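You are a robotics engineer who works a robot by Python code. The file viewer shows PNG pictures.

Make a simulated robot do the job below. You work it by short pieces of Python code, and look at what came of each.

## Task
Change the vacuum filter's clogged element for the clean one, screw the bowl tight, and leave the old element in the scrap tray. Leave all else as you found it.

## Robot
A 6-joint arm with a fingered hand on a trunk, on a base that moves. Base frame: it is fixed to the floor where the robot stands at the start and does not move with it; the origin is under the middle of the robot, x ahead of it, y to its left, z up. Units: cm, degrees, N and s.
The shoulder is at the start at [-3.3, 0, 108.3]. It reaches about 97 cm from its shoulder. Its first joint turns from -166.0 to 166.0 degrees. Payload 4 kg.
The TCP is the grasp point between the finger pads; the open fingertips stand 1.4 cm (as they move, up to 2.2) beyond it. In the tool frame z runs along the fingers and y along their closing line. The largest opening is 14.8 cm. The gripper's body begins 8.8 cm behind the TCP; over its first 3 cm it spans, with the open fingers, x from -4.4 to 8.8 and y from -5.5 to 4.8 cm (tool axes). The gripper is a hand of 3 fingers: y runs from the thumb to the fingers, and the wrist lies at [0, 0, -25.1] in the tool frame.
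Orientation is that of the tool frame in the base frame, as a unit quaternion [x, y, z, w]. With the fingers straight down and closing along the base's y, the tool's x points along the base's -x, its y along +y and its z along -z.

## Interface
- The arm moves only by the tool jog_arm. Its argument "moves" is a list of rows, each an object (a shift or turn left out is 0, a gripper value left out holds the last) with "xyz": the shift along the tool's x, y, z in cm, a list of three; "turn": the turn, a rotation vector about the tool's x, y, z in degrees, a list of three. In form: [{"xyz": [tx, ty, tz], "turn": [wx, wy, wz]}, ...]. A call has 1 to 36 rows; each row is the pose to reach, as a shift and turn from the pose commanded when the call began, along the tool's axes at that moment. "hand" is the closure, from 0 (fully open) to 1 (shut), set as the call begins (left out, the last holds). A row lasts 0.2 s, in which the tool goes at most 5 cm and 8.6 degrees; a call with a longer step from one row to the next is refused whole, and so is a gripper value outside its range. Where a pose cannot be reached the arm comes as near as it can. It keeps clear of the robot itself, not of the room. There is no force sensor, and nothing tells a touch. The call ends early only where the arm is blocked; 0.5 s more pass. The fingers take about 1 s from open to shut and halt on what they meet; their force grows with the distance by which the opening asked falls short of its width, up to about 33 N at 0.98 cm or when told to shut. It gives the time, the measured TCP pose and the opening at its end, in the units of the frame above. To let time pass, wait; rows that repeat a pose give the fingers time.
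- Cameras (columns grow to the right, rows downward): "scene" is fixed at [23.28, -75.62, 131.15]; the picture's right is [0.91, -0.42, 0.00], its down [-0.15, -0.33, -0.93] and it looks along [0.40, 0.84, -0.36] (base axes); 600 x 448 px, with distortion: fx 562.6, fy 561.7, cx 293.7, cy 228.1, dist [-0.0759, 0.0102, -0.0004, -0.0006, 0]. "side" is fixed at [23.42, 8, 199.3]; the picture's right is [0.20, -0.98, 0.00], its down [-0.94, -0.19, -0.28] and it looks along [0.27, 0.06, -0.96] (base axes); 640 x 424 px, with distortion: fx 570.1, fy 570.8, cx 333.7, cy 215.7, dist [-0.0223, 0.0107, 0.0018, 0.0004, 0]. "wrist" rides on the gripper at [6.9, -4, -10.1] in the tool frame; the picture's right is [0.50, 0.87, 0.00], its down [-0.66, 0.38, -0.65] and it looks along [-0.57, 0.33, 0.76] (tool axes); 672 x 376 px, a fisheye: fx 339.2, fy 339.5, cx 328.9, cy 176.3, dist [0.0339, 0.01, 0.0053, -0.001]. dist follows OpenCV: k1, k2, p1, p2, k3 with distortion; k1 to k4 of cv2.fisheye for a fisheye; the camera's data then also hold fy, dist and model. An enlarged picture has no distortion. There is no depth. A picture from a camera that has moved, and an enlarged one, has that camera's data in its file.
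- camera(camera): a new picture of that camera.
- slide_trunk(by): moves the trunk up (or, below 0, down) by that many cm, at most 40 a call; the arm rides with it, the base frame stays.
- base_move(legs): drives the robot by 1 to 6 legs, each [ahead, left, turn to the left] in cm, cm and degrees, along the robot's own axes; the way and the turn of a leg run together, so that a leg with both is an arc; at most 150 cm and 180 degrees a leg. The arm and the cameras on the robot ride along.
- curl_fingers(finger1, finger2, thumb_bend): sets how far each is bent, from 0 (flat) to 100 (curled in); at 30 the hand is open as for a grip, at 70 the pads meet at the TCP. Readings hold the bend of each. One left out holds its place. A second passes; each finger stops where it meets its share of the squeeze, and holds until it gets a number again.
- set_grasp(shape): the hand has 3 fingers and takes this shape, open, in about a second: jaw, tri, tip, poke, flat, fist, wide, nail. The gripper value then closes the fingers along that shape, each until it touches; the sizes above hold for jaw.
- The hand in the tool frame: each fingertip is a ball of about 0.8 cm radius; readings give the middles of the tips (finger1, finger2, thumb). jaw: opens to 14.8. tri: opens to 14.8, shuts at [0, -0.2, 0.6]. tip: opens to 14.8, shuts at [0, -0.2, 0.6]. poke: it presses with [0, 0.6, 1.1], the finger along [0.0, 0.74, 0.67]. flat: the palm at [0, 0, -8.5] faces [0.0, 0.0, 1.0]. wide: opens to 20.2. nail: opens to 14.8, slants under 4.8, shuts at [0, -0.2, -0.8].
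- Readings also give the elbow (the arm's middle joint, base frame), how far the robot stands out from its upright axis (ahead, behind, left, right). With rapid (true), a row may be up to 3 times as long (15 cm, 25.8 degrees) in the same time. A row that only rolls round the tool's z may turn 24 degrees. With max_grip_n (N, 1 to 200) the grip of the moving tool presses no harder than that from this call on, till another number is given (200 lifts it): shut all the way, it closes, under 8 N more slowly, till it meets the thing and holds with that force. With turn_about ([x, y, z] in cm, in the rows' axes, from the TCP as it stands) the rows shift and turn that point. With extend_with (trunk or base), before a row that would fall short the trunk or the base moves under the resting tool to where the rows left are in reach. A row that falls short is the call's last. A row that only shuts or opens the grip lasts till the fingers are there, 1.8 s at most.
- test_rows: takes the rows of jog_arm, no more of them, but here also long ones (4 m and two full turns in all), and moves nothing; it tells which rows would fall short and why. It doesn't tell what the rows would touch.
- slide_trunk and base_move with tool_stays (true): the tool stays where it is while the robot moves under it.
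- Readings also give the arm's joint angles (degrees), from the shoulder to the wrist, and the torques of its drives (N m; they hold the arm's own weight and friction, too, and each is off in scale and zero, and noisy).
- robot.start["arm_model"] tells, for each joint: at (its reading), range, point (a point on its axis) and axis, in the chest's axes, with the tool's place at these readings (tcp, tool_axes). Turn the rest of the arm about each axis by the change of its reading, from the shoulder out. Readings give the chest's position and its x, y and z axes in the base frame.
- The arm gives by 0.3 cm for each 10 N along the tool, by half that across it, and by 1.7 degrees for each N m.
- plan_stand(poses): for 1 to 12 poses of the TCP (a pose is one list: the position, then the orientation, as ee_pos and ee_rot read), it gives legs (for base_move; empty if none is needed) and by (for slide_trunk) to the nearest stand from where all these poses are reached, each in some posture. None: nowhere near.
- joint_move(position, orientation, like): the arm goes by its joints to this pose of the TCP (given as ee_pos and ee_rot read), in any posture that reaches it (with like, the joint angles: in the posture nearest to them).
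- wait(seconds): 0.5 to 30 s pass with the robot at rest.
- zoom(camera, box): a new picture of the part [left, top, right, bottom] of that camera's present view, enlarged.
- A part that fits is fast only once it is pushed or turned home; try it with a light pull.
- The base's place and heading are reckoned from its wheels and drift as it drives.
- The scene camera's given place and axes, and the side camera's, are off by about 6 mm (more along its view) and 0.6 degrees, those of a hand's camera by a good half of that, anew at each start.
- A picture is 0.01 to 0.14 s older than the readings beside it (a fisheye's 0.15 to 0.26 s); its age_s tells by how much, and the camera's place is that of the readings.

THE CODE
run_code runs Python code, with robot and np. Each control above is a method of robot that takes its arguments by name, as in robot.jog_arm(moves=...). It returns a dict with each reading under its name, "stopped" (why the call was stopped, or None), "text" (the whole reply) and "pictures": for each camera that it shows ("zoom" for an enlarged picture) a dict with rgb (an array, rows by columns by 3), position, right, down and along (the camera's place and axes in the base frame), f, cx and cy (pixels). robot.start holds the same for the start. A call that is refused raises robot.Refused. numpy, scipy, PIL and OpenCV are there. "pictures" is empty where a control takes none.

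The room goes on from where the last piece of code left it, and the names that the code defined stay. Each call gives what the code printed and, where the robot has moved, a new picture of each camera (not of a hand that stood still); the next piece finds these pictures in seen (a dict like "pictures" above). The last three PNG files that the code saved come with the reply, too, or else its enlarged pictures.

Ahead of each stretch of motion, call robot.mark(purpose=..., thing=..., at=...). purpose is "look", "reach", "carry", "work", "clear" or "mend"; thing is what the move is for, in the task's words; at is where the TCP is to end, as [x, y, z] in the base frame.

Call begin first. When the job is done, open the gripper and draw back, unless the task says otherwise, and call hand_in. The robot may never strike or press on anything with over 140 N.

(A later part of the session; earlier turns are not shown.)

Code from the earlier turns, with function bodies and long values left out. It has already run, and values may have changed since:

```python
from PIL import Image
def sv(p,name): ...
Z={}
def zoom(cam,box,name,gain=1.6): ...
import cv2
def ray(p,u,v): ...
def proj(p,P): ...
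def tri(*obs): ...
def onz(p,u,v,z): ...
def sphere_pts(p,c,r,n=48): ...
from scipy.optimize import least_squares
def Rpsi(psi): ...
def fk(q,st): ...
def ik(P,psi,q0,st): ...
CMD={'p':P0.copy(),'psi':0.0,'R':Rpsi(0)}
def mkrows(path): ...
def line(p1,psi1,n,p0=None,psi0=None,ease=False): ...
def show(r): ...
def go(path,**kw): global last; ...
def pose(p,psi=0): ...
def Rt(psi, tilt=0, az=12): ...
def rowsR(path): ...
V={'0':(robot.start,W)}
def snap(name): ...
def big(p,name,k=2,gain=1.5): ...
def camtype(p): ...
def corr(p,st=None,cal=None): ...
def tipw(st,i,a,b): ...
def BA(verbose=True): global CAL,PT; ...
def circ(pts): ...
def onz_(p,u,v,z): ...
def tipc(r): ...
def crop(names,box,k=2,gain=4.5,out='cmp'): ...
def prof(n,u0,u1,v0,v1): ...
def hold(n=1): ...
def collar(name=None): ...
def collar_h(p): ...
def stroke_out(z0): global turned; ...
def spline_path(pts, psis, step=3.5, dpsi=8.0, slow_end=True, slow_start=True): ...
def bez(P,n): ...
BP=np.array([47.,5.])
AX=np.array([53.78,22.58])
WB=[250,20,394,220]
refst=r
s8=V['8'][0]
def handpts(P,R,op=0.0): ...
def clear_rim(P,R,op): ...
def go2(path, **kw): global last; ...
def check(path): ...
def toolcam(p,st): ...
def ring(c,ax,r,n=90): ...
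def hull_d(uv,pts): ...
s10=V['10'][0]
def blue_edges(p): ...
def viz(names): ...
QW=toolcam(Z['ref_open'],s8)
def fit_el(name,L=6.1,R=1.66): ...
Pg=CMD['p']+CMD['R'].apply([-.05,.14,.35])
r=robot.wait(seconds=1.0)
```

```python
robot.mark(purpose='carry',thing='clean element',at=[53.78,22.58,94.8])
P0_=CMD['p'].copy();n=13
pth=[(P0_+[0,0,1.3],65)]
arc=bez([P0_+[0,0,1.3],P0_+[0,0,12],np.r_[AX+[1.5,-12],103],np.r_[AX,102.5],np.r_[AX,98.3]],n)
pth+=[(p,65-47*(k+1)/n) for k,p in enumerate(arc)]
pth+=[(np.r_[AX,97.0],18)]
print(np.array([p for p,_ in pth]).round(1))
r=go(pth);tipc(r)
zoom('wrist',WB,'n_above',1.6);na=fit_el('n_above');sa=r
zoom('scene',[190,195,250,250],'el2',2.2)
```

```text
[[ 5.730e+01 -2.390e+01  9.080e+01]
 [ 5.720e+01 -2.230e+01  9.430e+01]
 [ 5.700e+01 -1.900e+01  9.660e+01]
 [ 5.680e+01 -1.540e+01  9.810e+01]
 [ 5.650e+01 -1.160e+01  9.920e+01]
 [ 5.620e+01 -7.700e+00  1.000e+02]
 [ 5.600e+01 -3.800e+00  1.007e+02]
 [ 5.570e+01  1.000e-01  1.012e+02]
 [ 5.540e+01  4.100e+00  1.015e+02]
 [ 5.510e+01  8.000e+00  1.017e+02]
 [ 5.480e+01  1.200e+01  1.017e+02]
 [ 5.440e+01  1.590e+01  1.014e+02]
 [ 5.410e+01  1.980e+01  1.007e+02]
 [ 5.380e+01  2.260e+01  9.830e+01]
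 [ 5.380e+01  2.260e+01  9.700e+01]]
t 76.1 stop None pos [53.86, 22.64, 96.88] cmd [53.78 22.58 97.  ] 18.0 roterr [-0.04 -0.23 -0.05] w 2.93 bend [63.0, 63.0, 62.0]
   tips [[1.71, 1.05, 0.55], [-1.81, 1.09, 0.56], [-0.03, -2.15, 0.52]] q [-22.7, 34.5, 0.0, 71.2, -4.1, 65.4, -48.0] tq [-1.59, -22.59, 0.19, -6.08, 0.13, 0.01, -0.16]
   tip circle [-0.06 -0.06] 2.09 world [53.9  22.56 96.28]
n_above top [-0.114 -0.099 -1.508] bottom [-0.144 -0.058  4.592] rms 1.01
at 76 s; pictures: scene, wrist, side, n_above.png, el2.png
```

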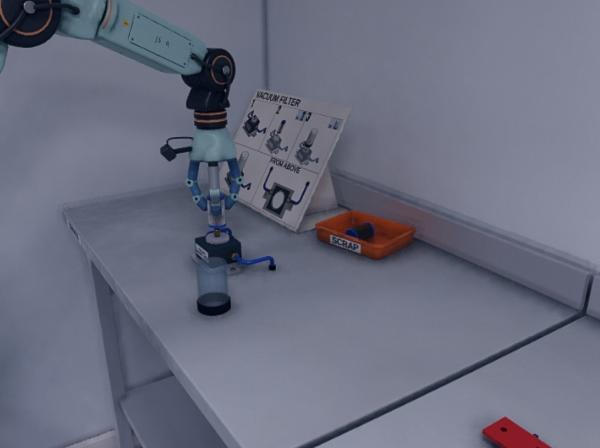

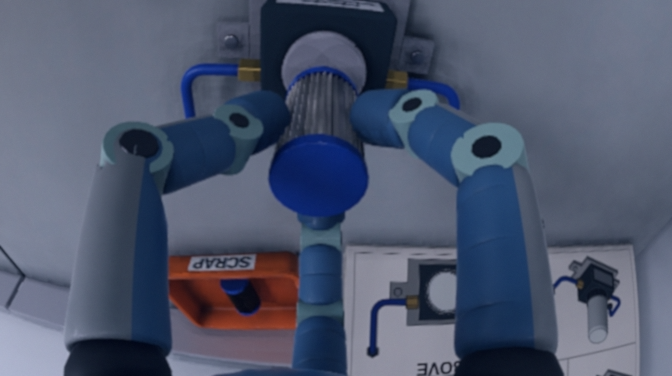

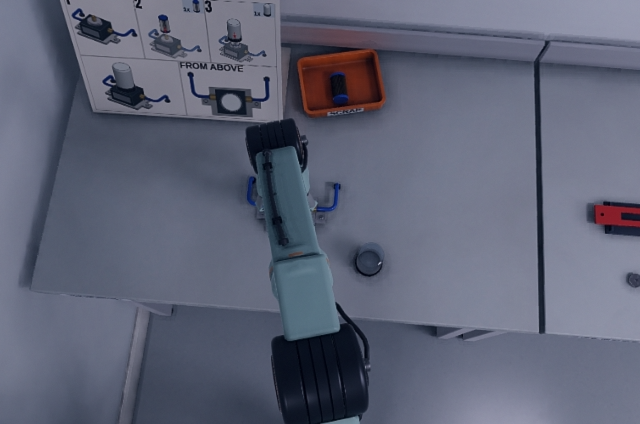

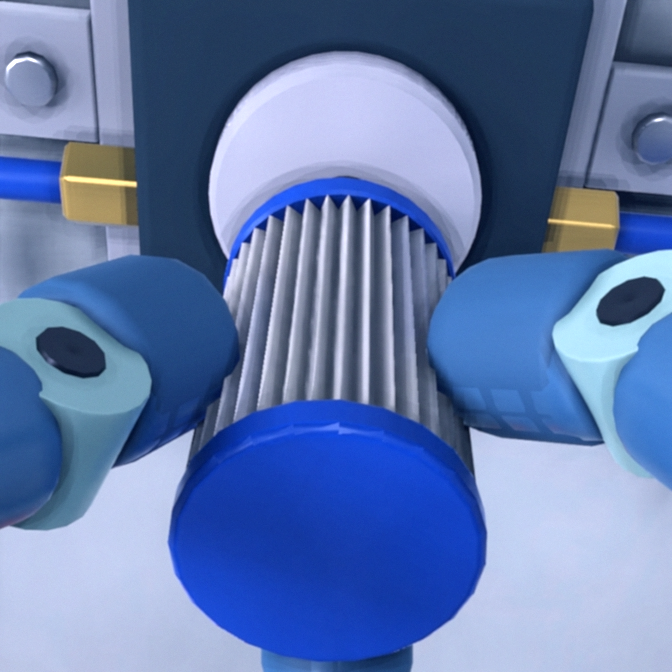

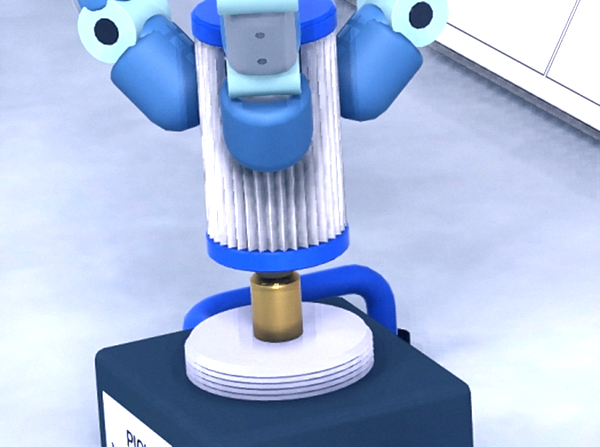

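```python
AE=np.array([53.67,22.56])
robot.mark(purpose='work',thing='clean element',at=[53.7,22.56,94.6])
r=go([(np.r_[AE,z],18) for z in(96.7,96.3,95.9,95.5)])
zoom('wrist',WB,'n_in',1.6);fit_el('n_in')
zoom('scene',[190,195,250,250],'el3',2.2)
```

```text
t 77.4 stop None pos [53.81, 22.54, 95.51] cmd [53.67 22.56 95.5 ] 18.0 roterr [-0.15 -0.21 -0.05] w 2.95 bend [63.0, 63.0, 62.0]
   tips [[1.78, 1.09, 0.64], [-1.99, 1.11, 0.64], [0.02, -2.13, 0.48]] q [-22.6, 35.2, 0.0, 72.7, -4.1, 63.3, -47.9] tq [-1.89, -21.81, 0.4, -5.95, -0.04, -0.01, -0.13]
n_in top [-0.075 -0.084 -1.535] bottom [-0.134 -0.072  4.564] rms 1.01
at 77 s; pictures: scene, wrist, side, n_in.png, el3.png
```

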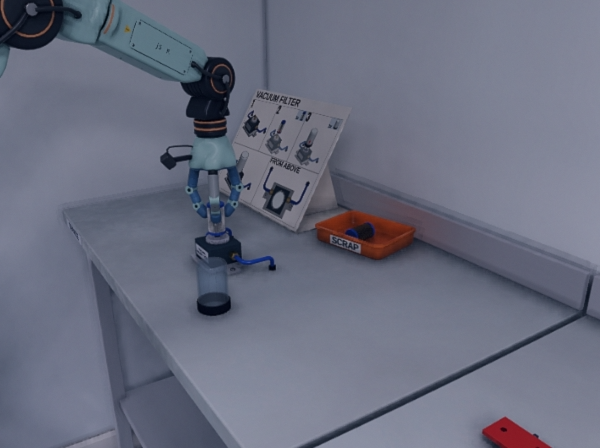

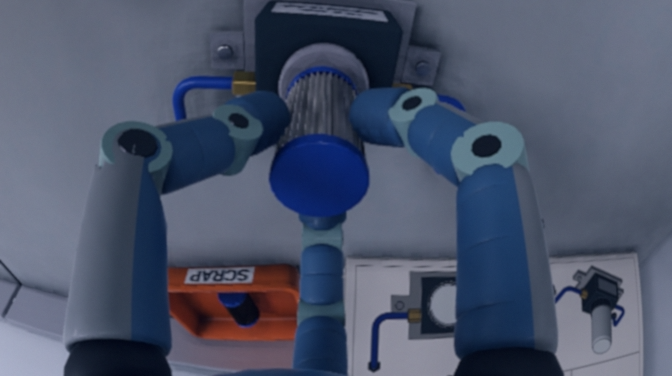

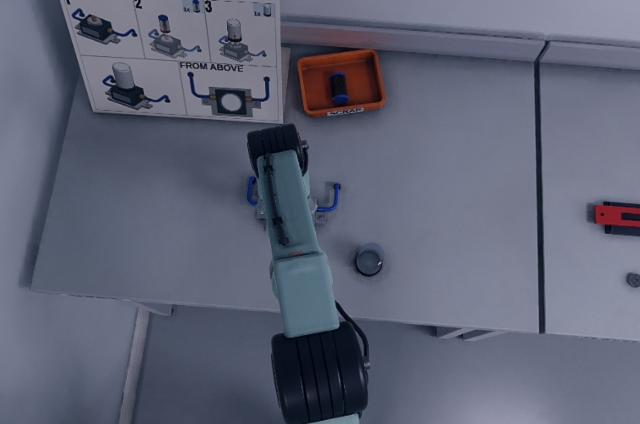

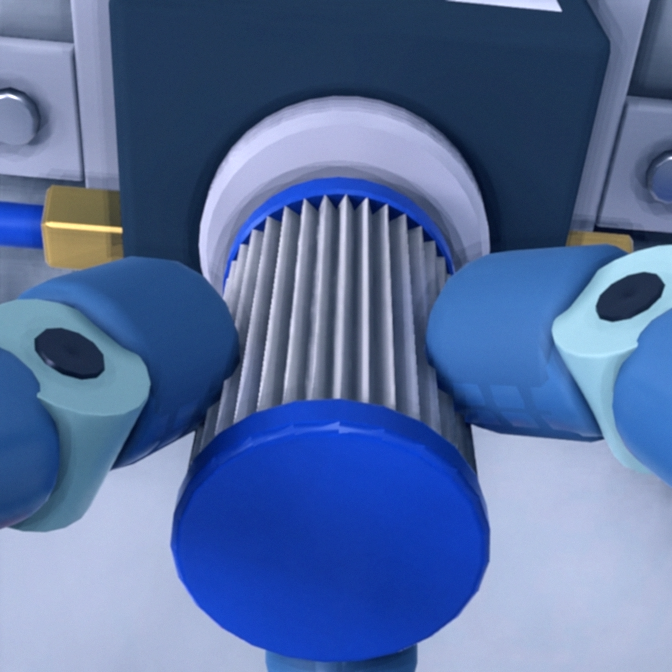

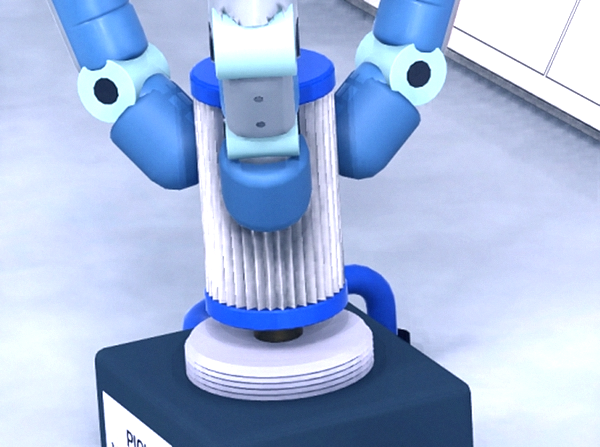

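```python
AE2=np.array([53.71,22.57])
r=go([(np.r_[AE2,z],18) for z in(95.1,94.75,94.4)])
zoom('wrist',WB,'n_home',1.6);fit_el('n_home')
zoom('scene',[190,195,250,250],'el4',2.2)
def capedge(n):
    im=Z[n]['rgb'][310:380,268:290].astype(float).mean(1);b=im[:,2]-im[:,0];thr=(b.max()+b[-8:].mean())/2
    i=np.where(b>thr)[0][-1];return round(310+i+(b[i]-thr)/(b[i]-b[i+1]),2)
print({n:capedge(n) for n in('el0','el1','el3','el4')})
```

```text
t 78.3 stop None pos [53.82, 22.53, 94.67] cmd [53.71 22.57 94.4 ] 18.0 roterr [-0.17 -0.32 -0.05] w 2.99 bend [63.0, 63.0, 62.0]
   tips [[1.84, 1.16, 0.55], [-1.86, 1.15, 0.48], [0.02, -2.13, 0.48]] q [-22.6, 35.7, 0.0, 73.1, -4.1, 62.2, -47.9] tq [-1.82, -18.21, 0.71, -4.11, -0.03, 0.18, -0.1]
n_home top [-0.107 -0.065 -1.608] bottom [-0.135 -0.064  4.492] rms 1.07
{'el0': np.float64(356.53), 'el1': np.float64(329.21), 'el3': np.float64(328.57), 'el4': np.float64(356.37)}
at 78 s; pictures: scene, wrist, side, n_home.png, el4.png
```

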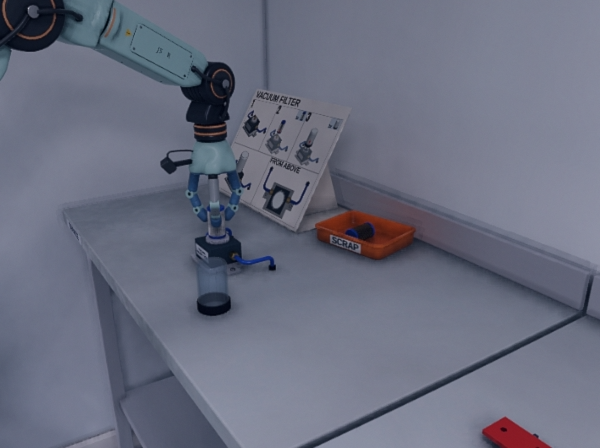

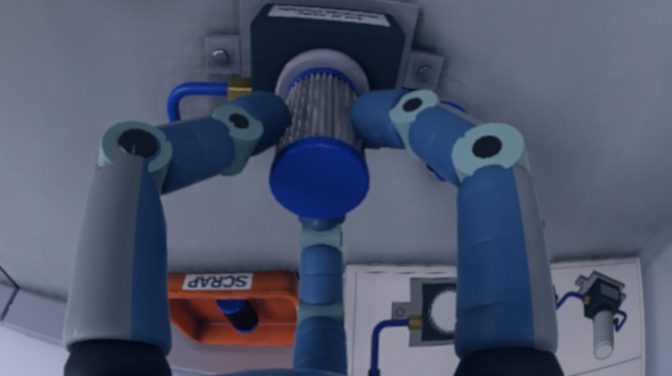

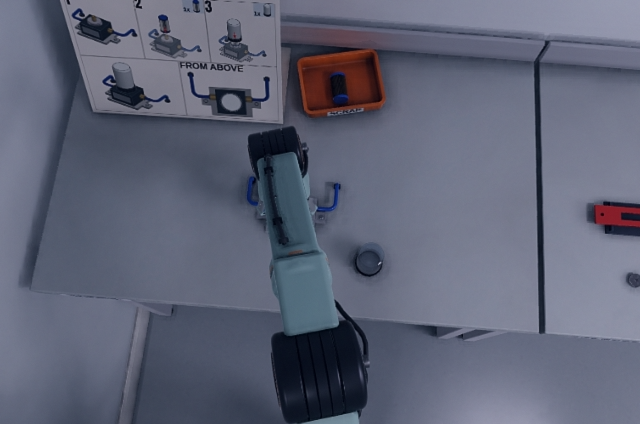

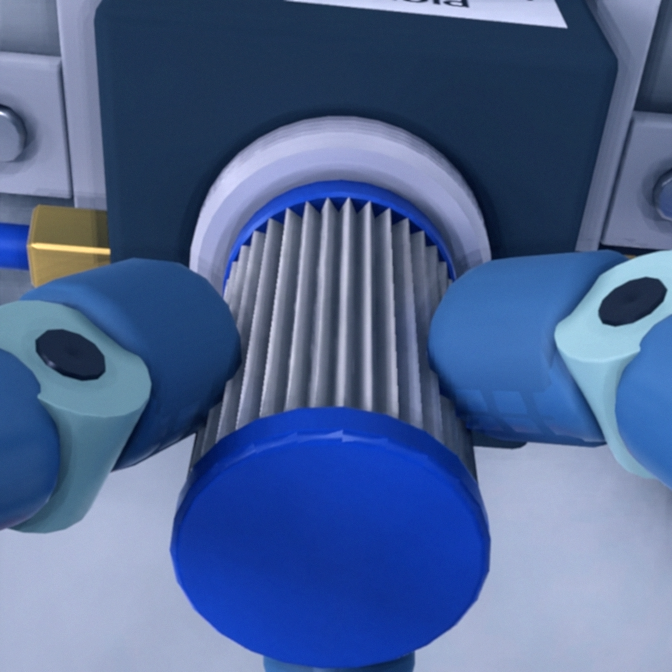

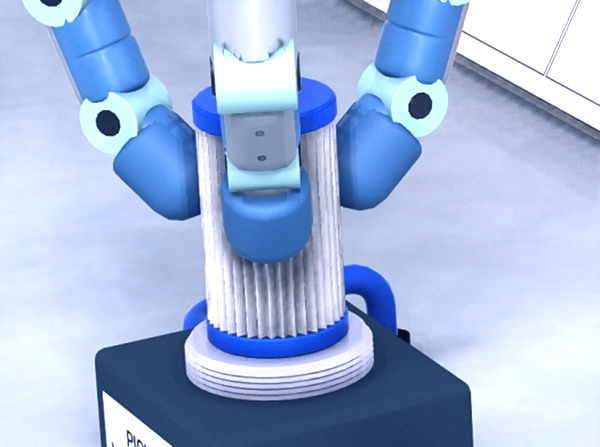

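```python
r=go([(np.r_[AE2,z],18) for z in(94.75,94.95)])
zoom('scene',[190,195,250,250],'el5',2.2);print(capedge('el5'))
```

```text
t 79.2 stop None pos [53.7, 22.63, 94.76] cmd [53.71 22.57 94.95] 18.0 roterr [-0.04 -0.23 -0.05] w 2.97 bend [63.0, 63.0, 62.0]
   tips [[1.78, 1.11, 0.57], [-1.86, 1.15, 0.48], [-0.04, -2.23, 0.53]] q [-22.6, 35.7, 0.0, 73.0, -4.1, 62.6, -47.8] tq [-1.99, -24.1, 0.41, -6.9, -0.04, 0.07, -0.08]
356.3
at 79 s; pictures: scene, wrist, side, el5.png
```

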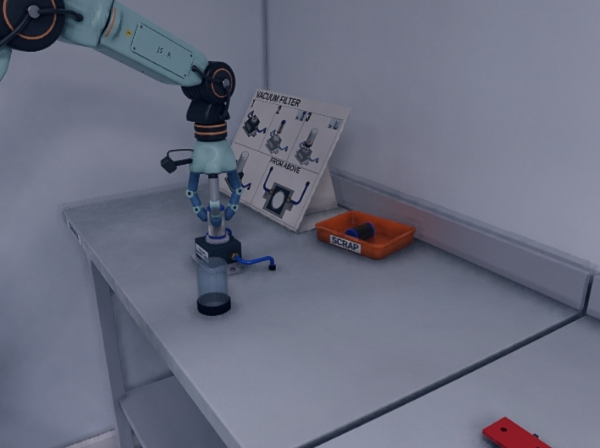

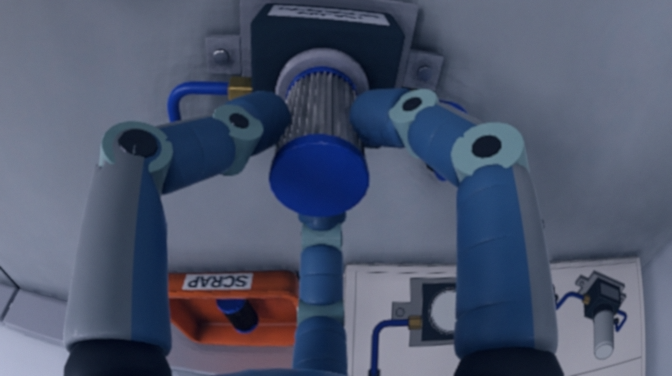

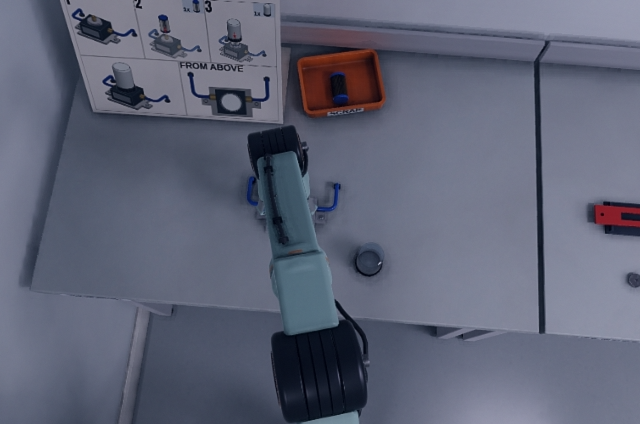

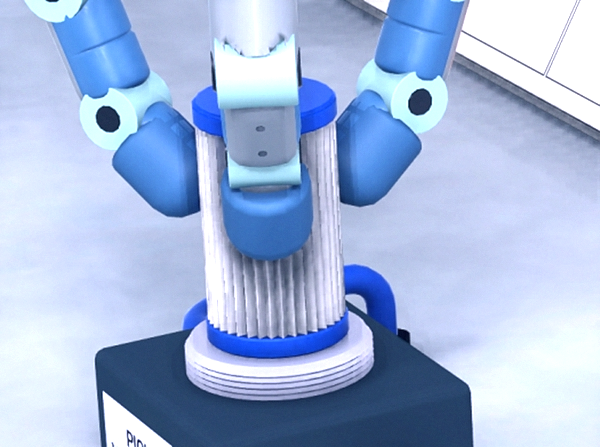

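```python
robot.mark(purpose='clear',thing='clean element',at=[53.7,22.57,98.3])
r=go(hold(1),hand=0.52)
zoom('scene',[190,195,250,250],'el6',2.2);print(capedge('el6'))
robot.mark(purpose='reach',thing='bowl',at=[47,5,89.6])
pth=[(np.r_[AE2,z],18) for z in(96.4,98.3)]
n=8
arc=bez([np.r_[AE2,98.3],np.r_[AE2,102.3],np.r_[BP,100.5],np.r_[BP,96.0]],n)
pth+=[(p,18-56*(k+1)/n) for k,p in enumerate(arc)]
pth+=[(np.r_[BP,z],-40) for z in(93.4,91.0,89.6)]
r=go(pth)
p=snap('11');
a=big(V['7'][1],'x');b=big(p,'x')
Image.fromarray(np.hstack([a[40:600,380:920],b[40:600,380:920]])).save('x.png')
```

```text
t 80.3 stop None pos [53.84, 22.59, 94.93] cmd [53.71 22.57 94.95] 18.0 roterr [-0.02 -0.11 -0.05] w 7.05 bend [51.0, 51.0, 51.0]
   tips [[3.81, 2.19, 0.54], [-3.68, 2.22, 0.58], [-0.01, -4.3, 0.65]] q [-22.6, 35.5, 0.0, 72.9, -4.2, 62.6, -47.8] tq [-1.9, -21.81, 0.5, -6.02, -0.01, 0.05, -0.09]
356.4
t 83.3 stop None pos [46.92, 5.07, 89.56] cmd [47.   5.  89.6] -40.0 roterr [-0.12  0.32  0.01] w 7.05 bend [51.0, 51.0, 51.0]
   tips [[3.81, 2.19, 0.54], [-3.76, 2.15, 0.61], [-0.01, -4.3, 0.65]] q [-5.9, 24.9, 0.0, 102.3, -1.5, 43.8, -123.1] tq [-0.68, -18.87, 0.67, -4.95, -0.01, -0.06, -0.16]
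at 83 s; pictures: scene, wrist, side, el6.png, x.png
```

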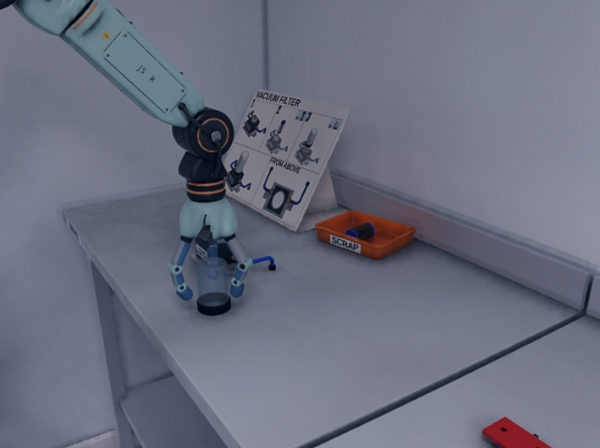

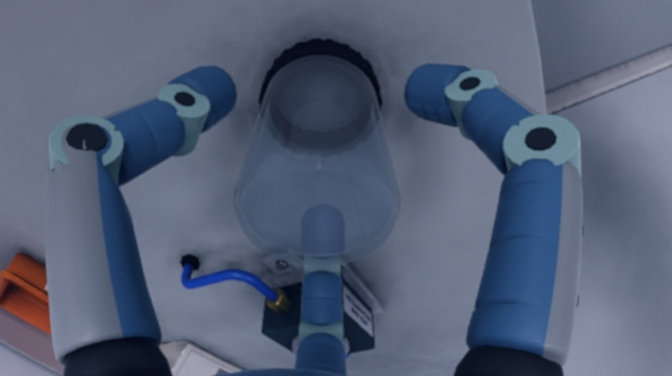

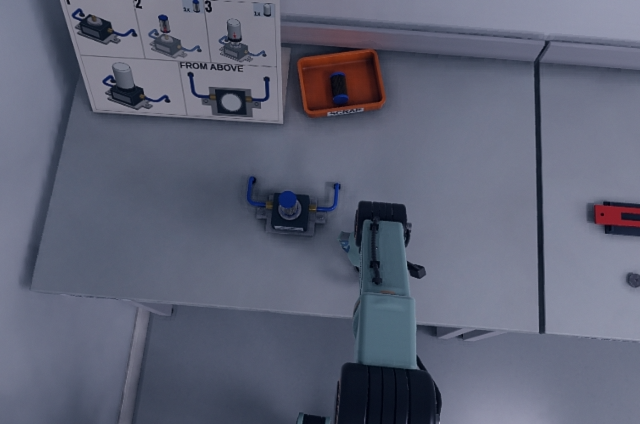

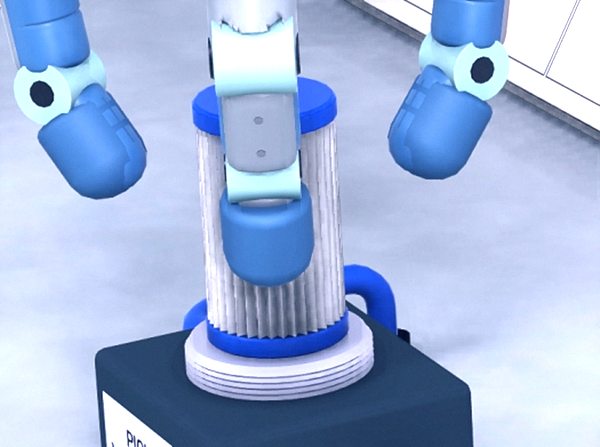

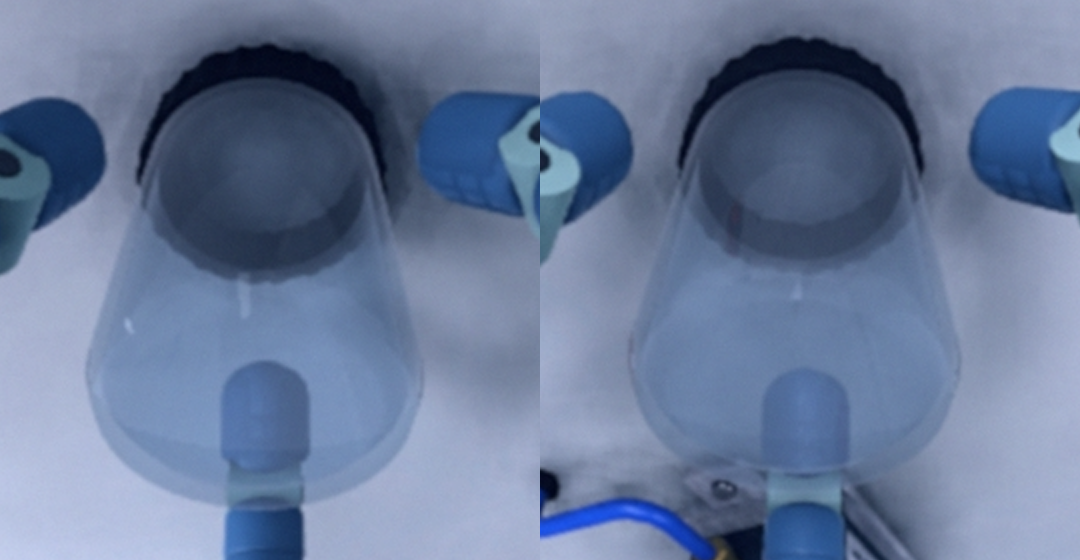

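```python
Z['bt1']=Z['bt'];zoom('scene',[185,270,245,320],'bt2',2.0)
for n in('bt1','bt2'): print(prof(n,270,310,318,350).round(0),prof(n,270,310,400,430).round(0))
p=snap('11');big(p,'w11')
zoom('scene',[165,215,265,325],'bt3',2.0)
```

```text
[73. 70. 62. 50. 43. 42. 43. 41. 35. 26. 15. 13. 15. 16. 17. 18. 18. 17.
 15. 14. 14. 14. 14. 14. 14. 14. 14. 14. 14. 14. 14. 14.] [12. 12. 12. 11. 12. 11. 11. 10. 13. 28. 45. 53. 58. 64. 69. 75. 79. 81.
 83. 86. 87. 89. 89. 90. 91. 92. 93. 93. 93. 94.]
[75. 72. 63. 51. 42. 42. 44. 41. 35. 26. 16. 13. 15. 16. 17. 18. 18. 17.
 15. 14. 14. 14. 14. 14. 14. 14. 14. 14. 14. 14. 14. 14.] [13. 12. 12. 11. 12. 11. 11. 10. 13. 28. 45. 54. 60. 65. 70. 75. 79. 81.
 83. 85. 87. 89. 91. 91. 92. 93. 94. 94. 95. 96.]
at 83 s; pictures: bt2.png, w11.png, bt3.png
```

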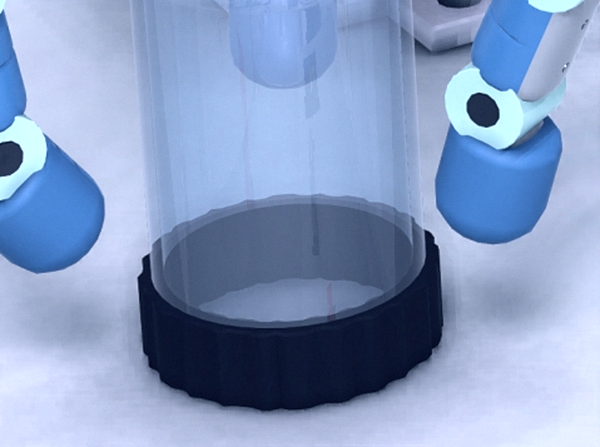

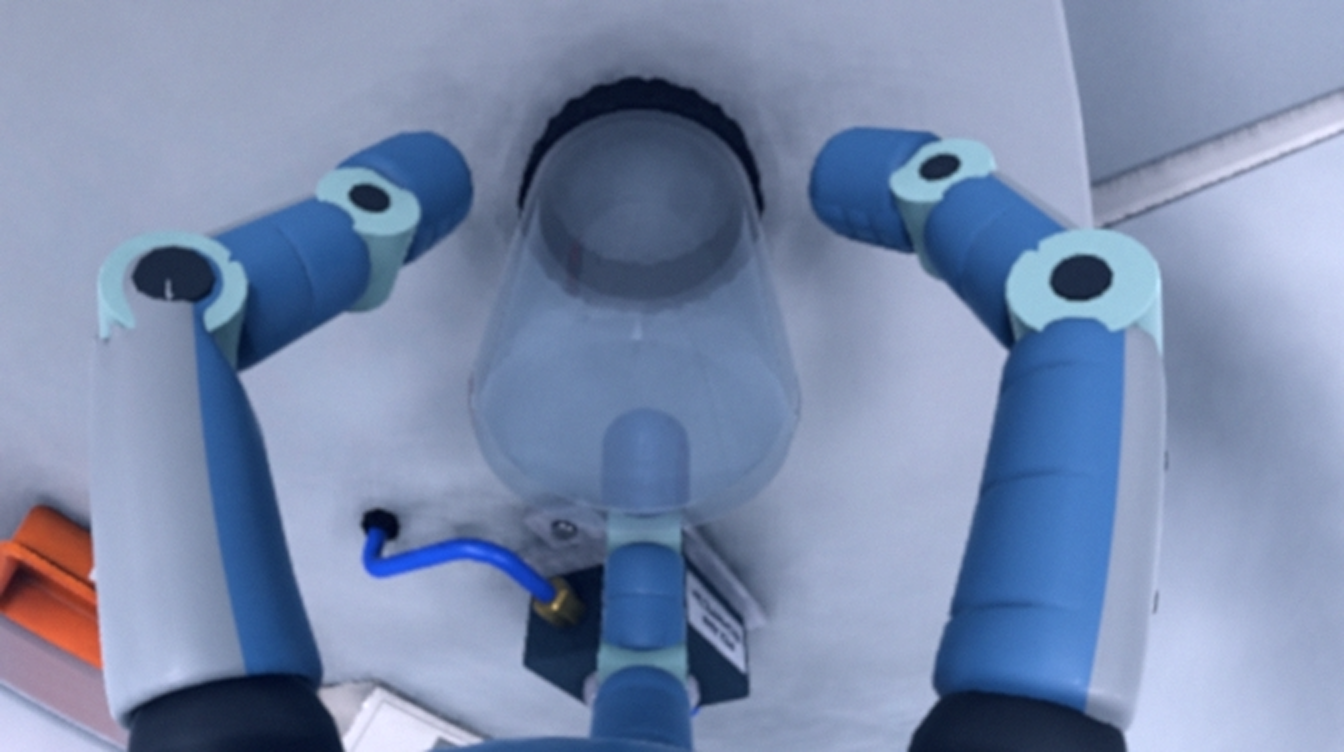

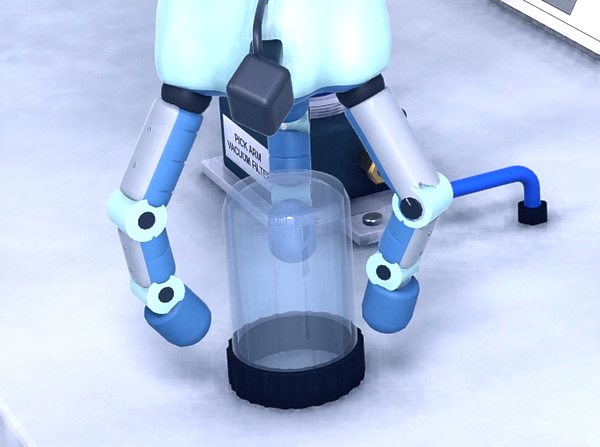

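```python
s7=V['7'][0];s11=V['11'][0]
for nm,s_ in(('bt1',s7),('bt2',s11)):
    print(nm,s_['ee_pos'],proj(corr(Z[nm]),[tipw(s_,i,.35,-.1) for i in range(3)]).round(0).tolist())
print(V['7'][1]['age_s'],V['11'][1]['age_s'],V['7'][1]['position'],V['11'][1]['position'])
def drawbowl(key,c,zt,tool=False):
    s_,p=V[key];q=corr(p,s_);im=cv2.resize(np.clip(p['rgb']*1.6,0,255).astype('uint8'),None,fx=3,fy=3,interpolation=cv2.INTER_CUBIC)
    for z,rr in((0,2.87),(1.7,2.87),(7.9,2.52),(8.6,2.1)):
        for u,v in proj(q,ring(np.r_[c,zt+z],np.array([0,0,1.]),rr,60)): cv2.circle(im,(int(round(3*u+1)),int(round(3*v+1))),1,(255,0,0),-1)
    return im[60:900,660:1280]
cb=corr(Z['bt2'])
print('collar bottom by scene',circ([onz_(cb,u,v,84.85) for u,v in[(147,345),(200,395),(290,409),(380,388),(440,335)]]))
Image.fromarray(np.hstack([drawbowl('7',BP,84.85),drawbowl('11',BP,84.85)])).save('x.png')
```

```text
bt1 [47.07, 4.99, 89.61] [[141.0, 64.0], [514.0, 111.0], [184.0, 246.0]]
bt2 [46.92, 5.07, 89.56] [[33.0, 204.0], [281.0, 30.0], [490.0, 189.0]]
0.238 0.217 [39.23  6.31 99.68] [44.41 -2.49 99.7 ]
collar bottom by scene (array([47.19706611,  5.1482406 ]), np.float64(2.7233072692482634))
at 83 s; pictures: x.png
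```

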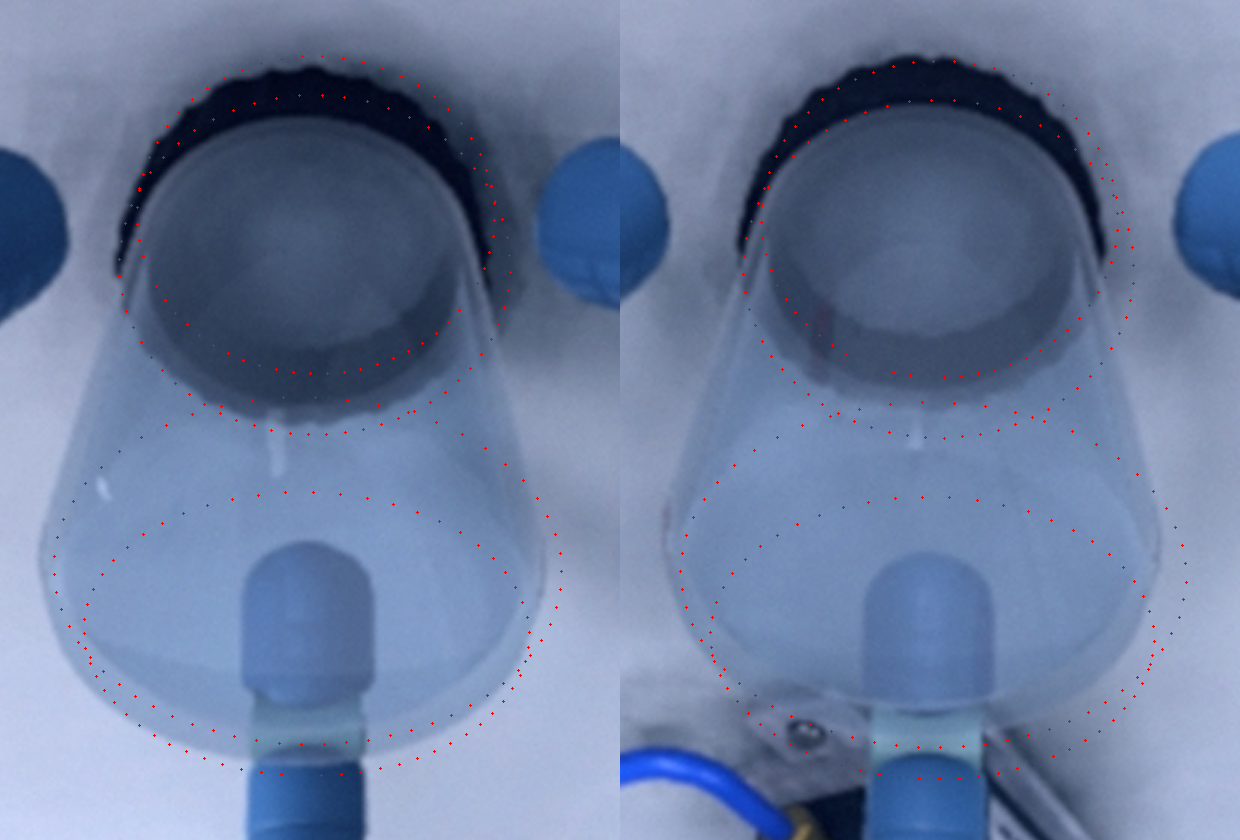

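```python
robot.mark(purpose='reach',thing='bowl',at=[47,5,89.6])
r=go(hold(1),hand=1.0,max_grip_n=200);tipc(r)
p=snap('12')
a=big(V['5'][1],'x');b=big(p,'x')
Image.fromarray(np.hstack([a[40:600,380:920],b[40:600,380:920]])).save('x.png')
zoom('scene',[185,270,245,320],'bt4',2.0)
```

```text
t 85.0 stop None pos [46.93, 5.05, 89.59] cmd [47.   5.  89.6] -40.0 roterr [-0.08  0.22  0.01] w 4.75 bend [59.0, 58.0, 57.0]
   tips [[2.47, 1.6, 0.47], [-2.71, 1.46, 0.52], [-0.03, -3.03, 0.46]] q [-5.9, 24.8, 0.0, 102.3, -1.5, 43.7, -123.1] tq [-1.14, -18.71, 0.86, -4.87, 0.02, 0.07, -0.14]
   tip circle [-0.08 -0.01] 3.02 world [47.    5.09 88.99]
at 85 s; pictures: scene, wrist, side, x.png, bt4.png
```

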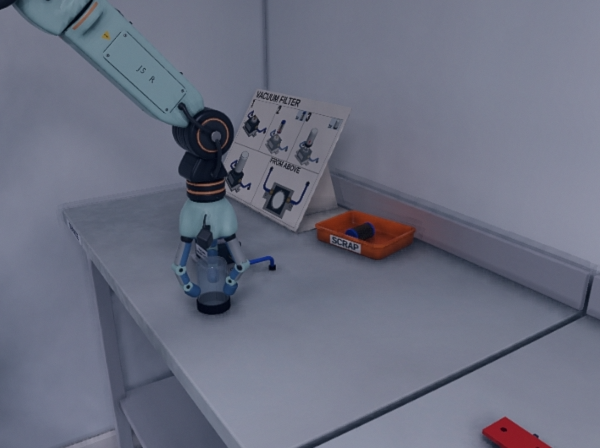

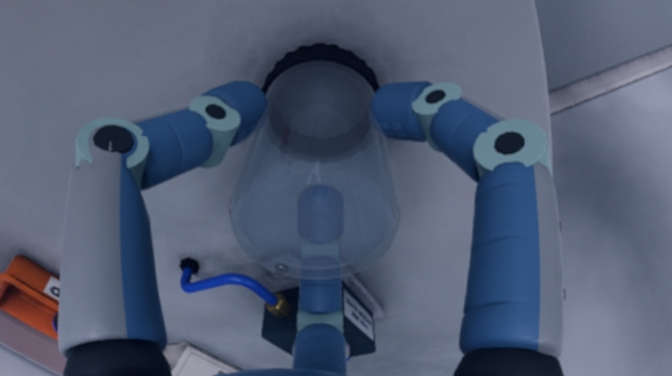

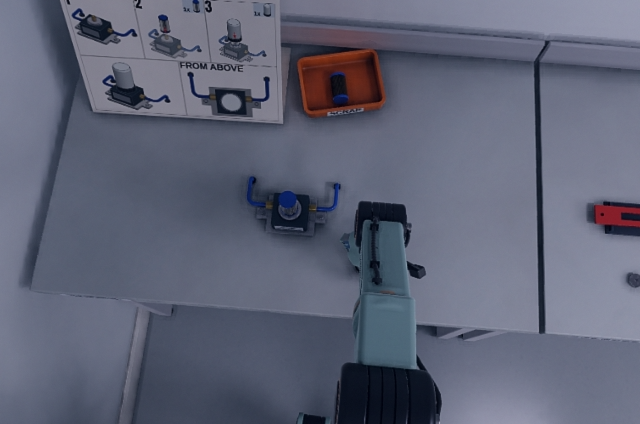

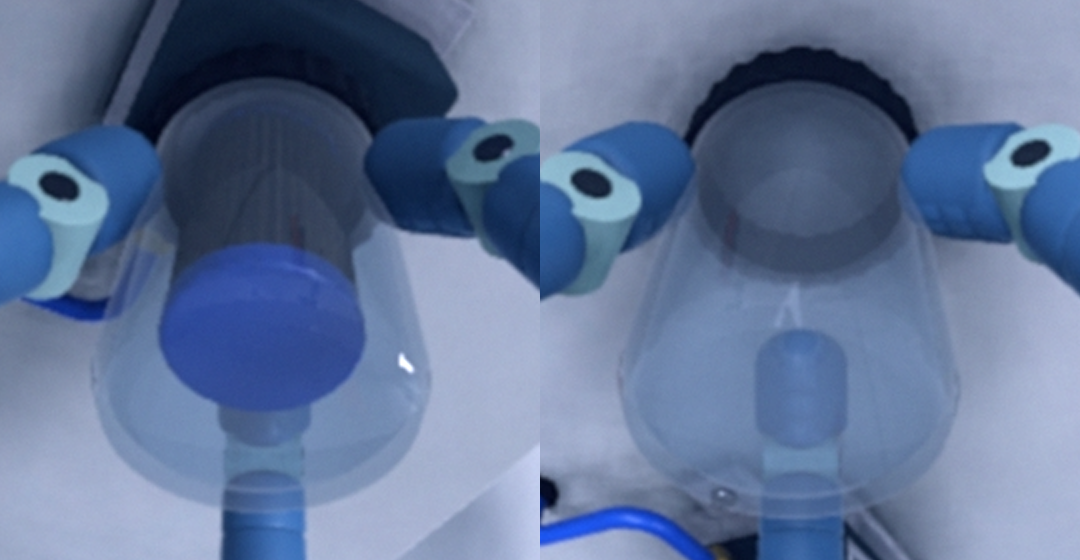

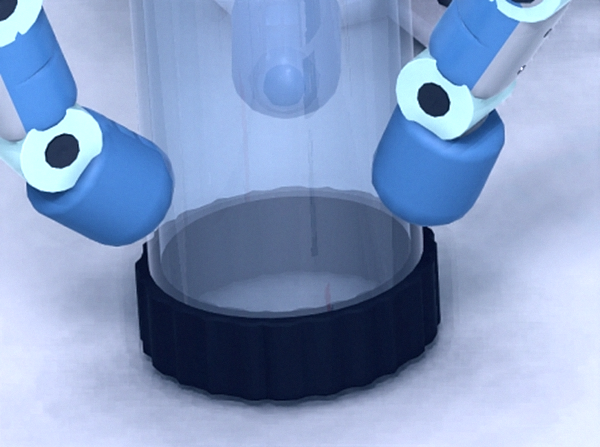

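```python
AX=np.array([53.75,22.58])
robot.mark(purpose='carry',thing='bowl',at=[53.75,22.58,94.5])
n=9
pth=[(np.r_[BP,z],-40) for z in(90.8,93.2)]
arc=bez([np.r_[BP,93.2],np.r_[BP,106],np.r_[AX,108],np.r_[AX,102.6]],n)
pth+=[(p,-40-60*(k+1)/n) for k,p in enumerate(arc)]
pth+=[(np.r_[AX,z],-100) for z in(101.4,99.8,98.2,96.7,95.6,95.2)]
print(np.array([p for p,_ in pth]).round(1).tolist())
r=go(pth);tipc(r)
p=snap('13')
a=big(V['5'][1],'x');b=big(p,'x')
Image.fromarray(np.hstack([a[0:600,380:920],b[0:600,380:920]])).save('x.png')
print('collar',collar('c1'))
```

```text
[[47.0, 5.0, 90.8], [47.0, 5.0, 93.2], [47.1, 5.3, 96.2], [47.5, 6.4, 98.9], [48.2, 8.1, 101.2], [49.0, 10.3, 103.1], [50.0, 12.8, 104.4], [51.0, 15.5, 105.2], [52.1, 18.3, 105.4], [53.1, 21.0, 104.8], [53.8, 22.6, 102.6], [53.8, 22.6, 101.4], [53.8, 22.6, 99.8], [53.8, 22.6, 98.2], [53.8, 22.6, 96.7], [53.8, 22.6, 95.6], [53.8, 22.6, 95.2]]
t 88.8 stop None pos [53.76, 22.62, 95.11] cmd [53.75 22.58 95.2 ] -100.0 roterr [-0.15 -0.18  0.02] w 4.74 bend [59.0, 58.0, 57.0]
   tips [[2.46, 1.47, 0.52], [-2.64, 1.47, 0.54], [-0.03, -3.03, 0.46]] q [-22.5, 35.7, 0.0, 72.3, -3.9, 63.4, -166.1] tq [-2.34, -22.95, 0.11, -6.1, -0.01, -0.08, -0.06]
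   tip circle [-0.09 -0.06] 2.97 world [53.8  22.72 94.51]
collar 1.085
at 89 s; pictures: scene, wrist, side, x.png, c1.png
```

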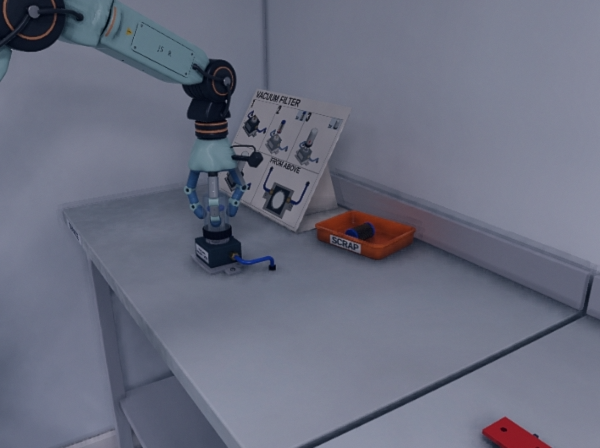

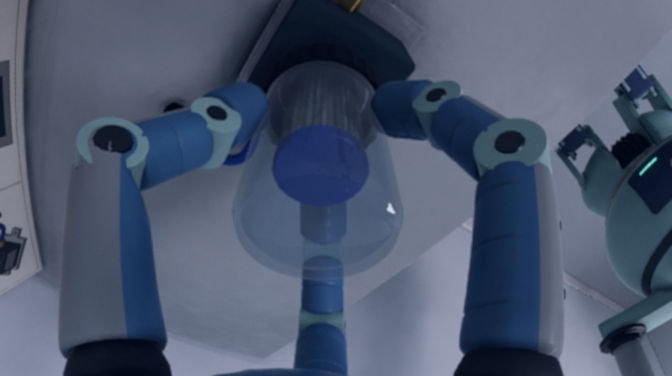

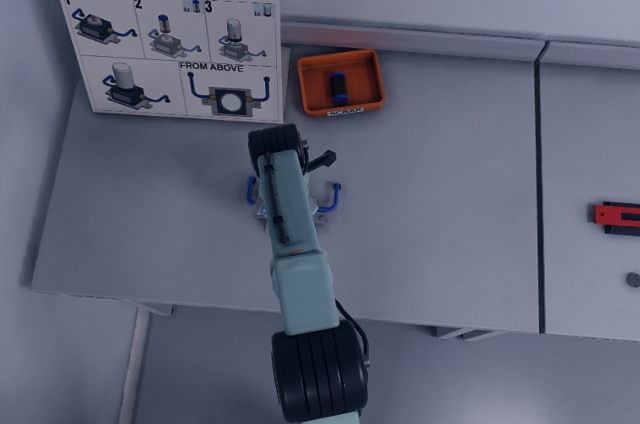

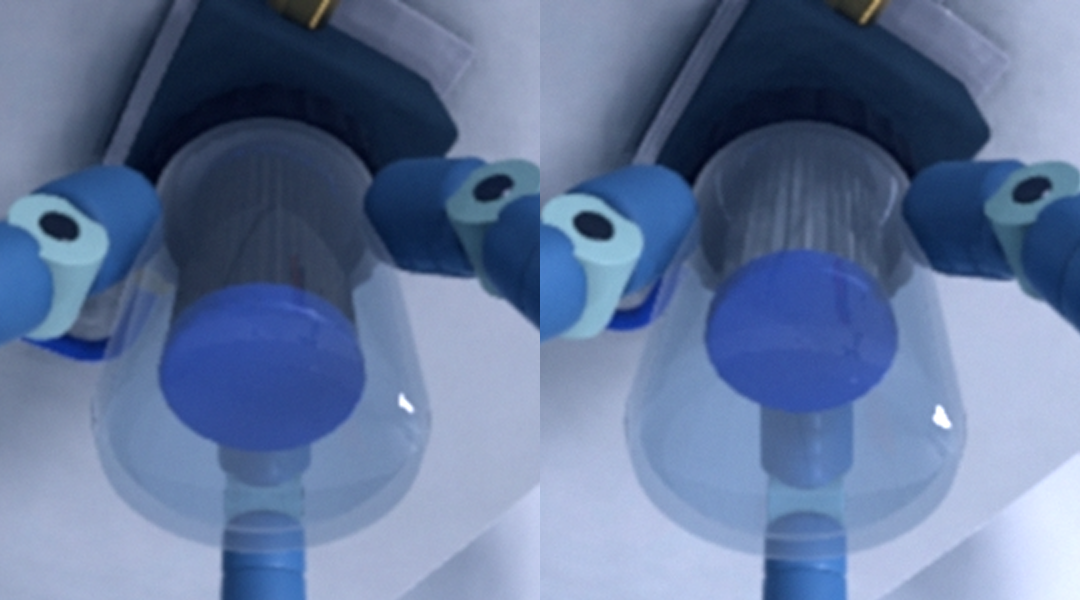

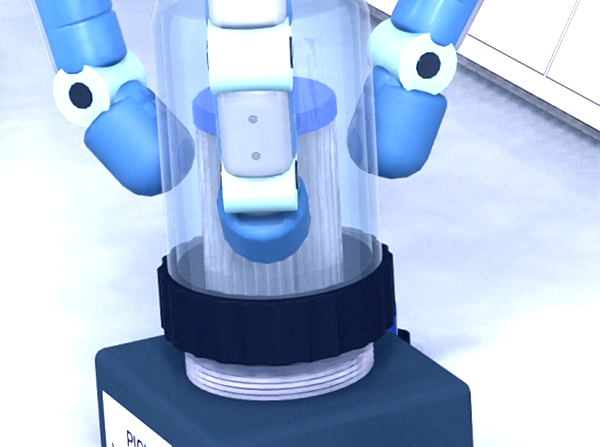

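```python
robot.mark(purpose='work',thing='bowl',at=[53.75,22.58,94.25])
r=go([(np.r_[AX,z],-100) for z in(94.85,94.6,94.42)]);print('collar',collar('c1'))
r=go(line(np.r_[AX,94.38],-10,7));print('collar',collar('c2'));tipc(r)
```

```text
t 89.6 stop None pos [53.82, 22.5, 94.47] cmd [53.75 22.58 94.42] -100.0 roterr [ 0.01 -0.16  0.02] w 4.75 bend [59.0, 59.0, 57.0]
   tips [[2.46, 1.47, 0.52], [-2.64, 1.53, 0.5], [-0.03, -3.03, 0.46]] q [-22.4, 36.0, 0.0, 72.8, -3.9, 62.5, -166.1] tq [-0.86, -21.06, 0.59, -4.71, -0.18, 0.07, -0.12]
collar 0.461
t 91.4 stop None pos [53.67, 22.59, 94.57] cmd [53.75 22.58 94.38] -10.0 roterr [ 0.02 -0.23 -0.1 ] w 4.75 bend [59.0, 59.0, 57.0]
   tips [[2.46, 1.47, 0.52], [-2.65, 1.5, 0.52], [-0.03, -3.03, 0.46]] q [-22.5, 35.8, 0.0, 73.2, -4.1, 62.1, -75.9] tq [-1.56, -20.48, 0.46, -5.11, -0.07, 0.27, -0.1]
collar 0.42
   tip circle [-0.1  -0.05] 2.98 world [53.78 22.56 93.97]
at 91 s; pictures: scene, wrist, side, c1.png, c2.png
```

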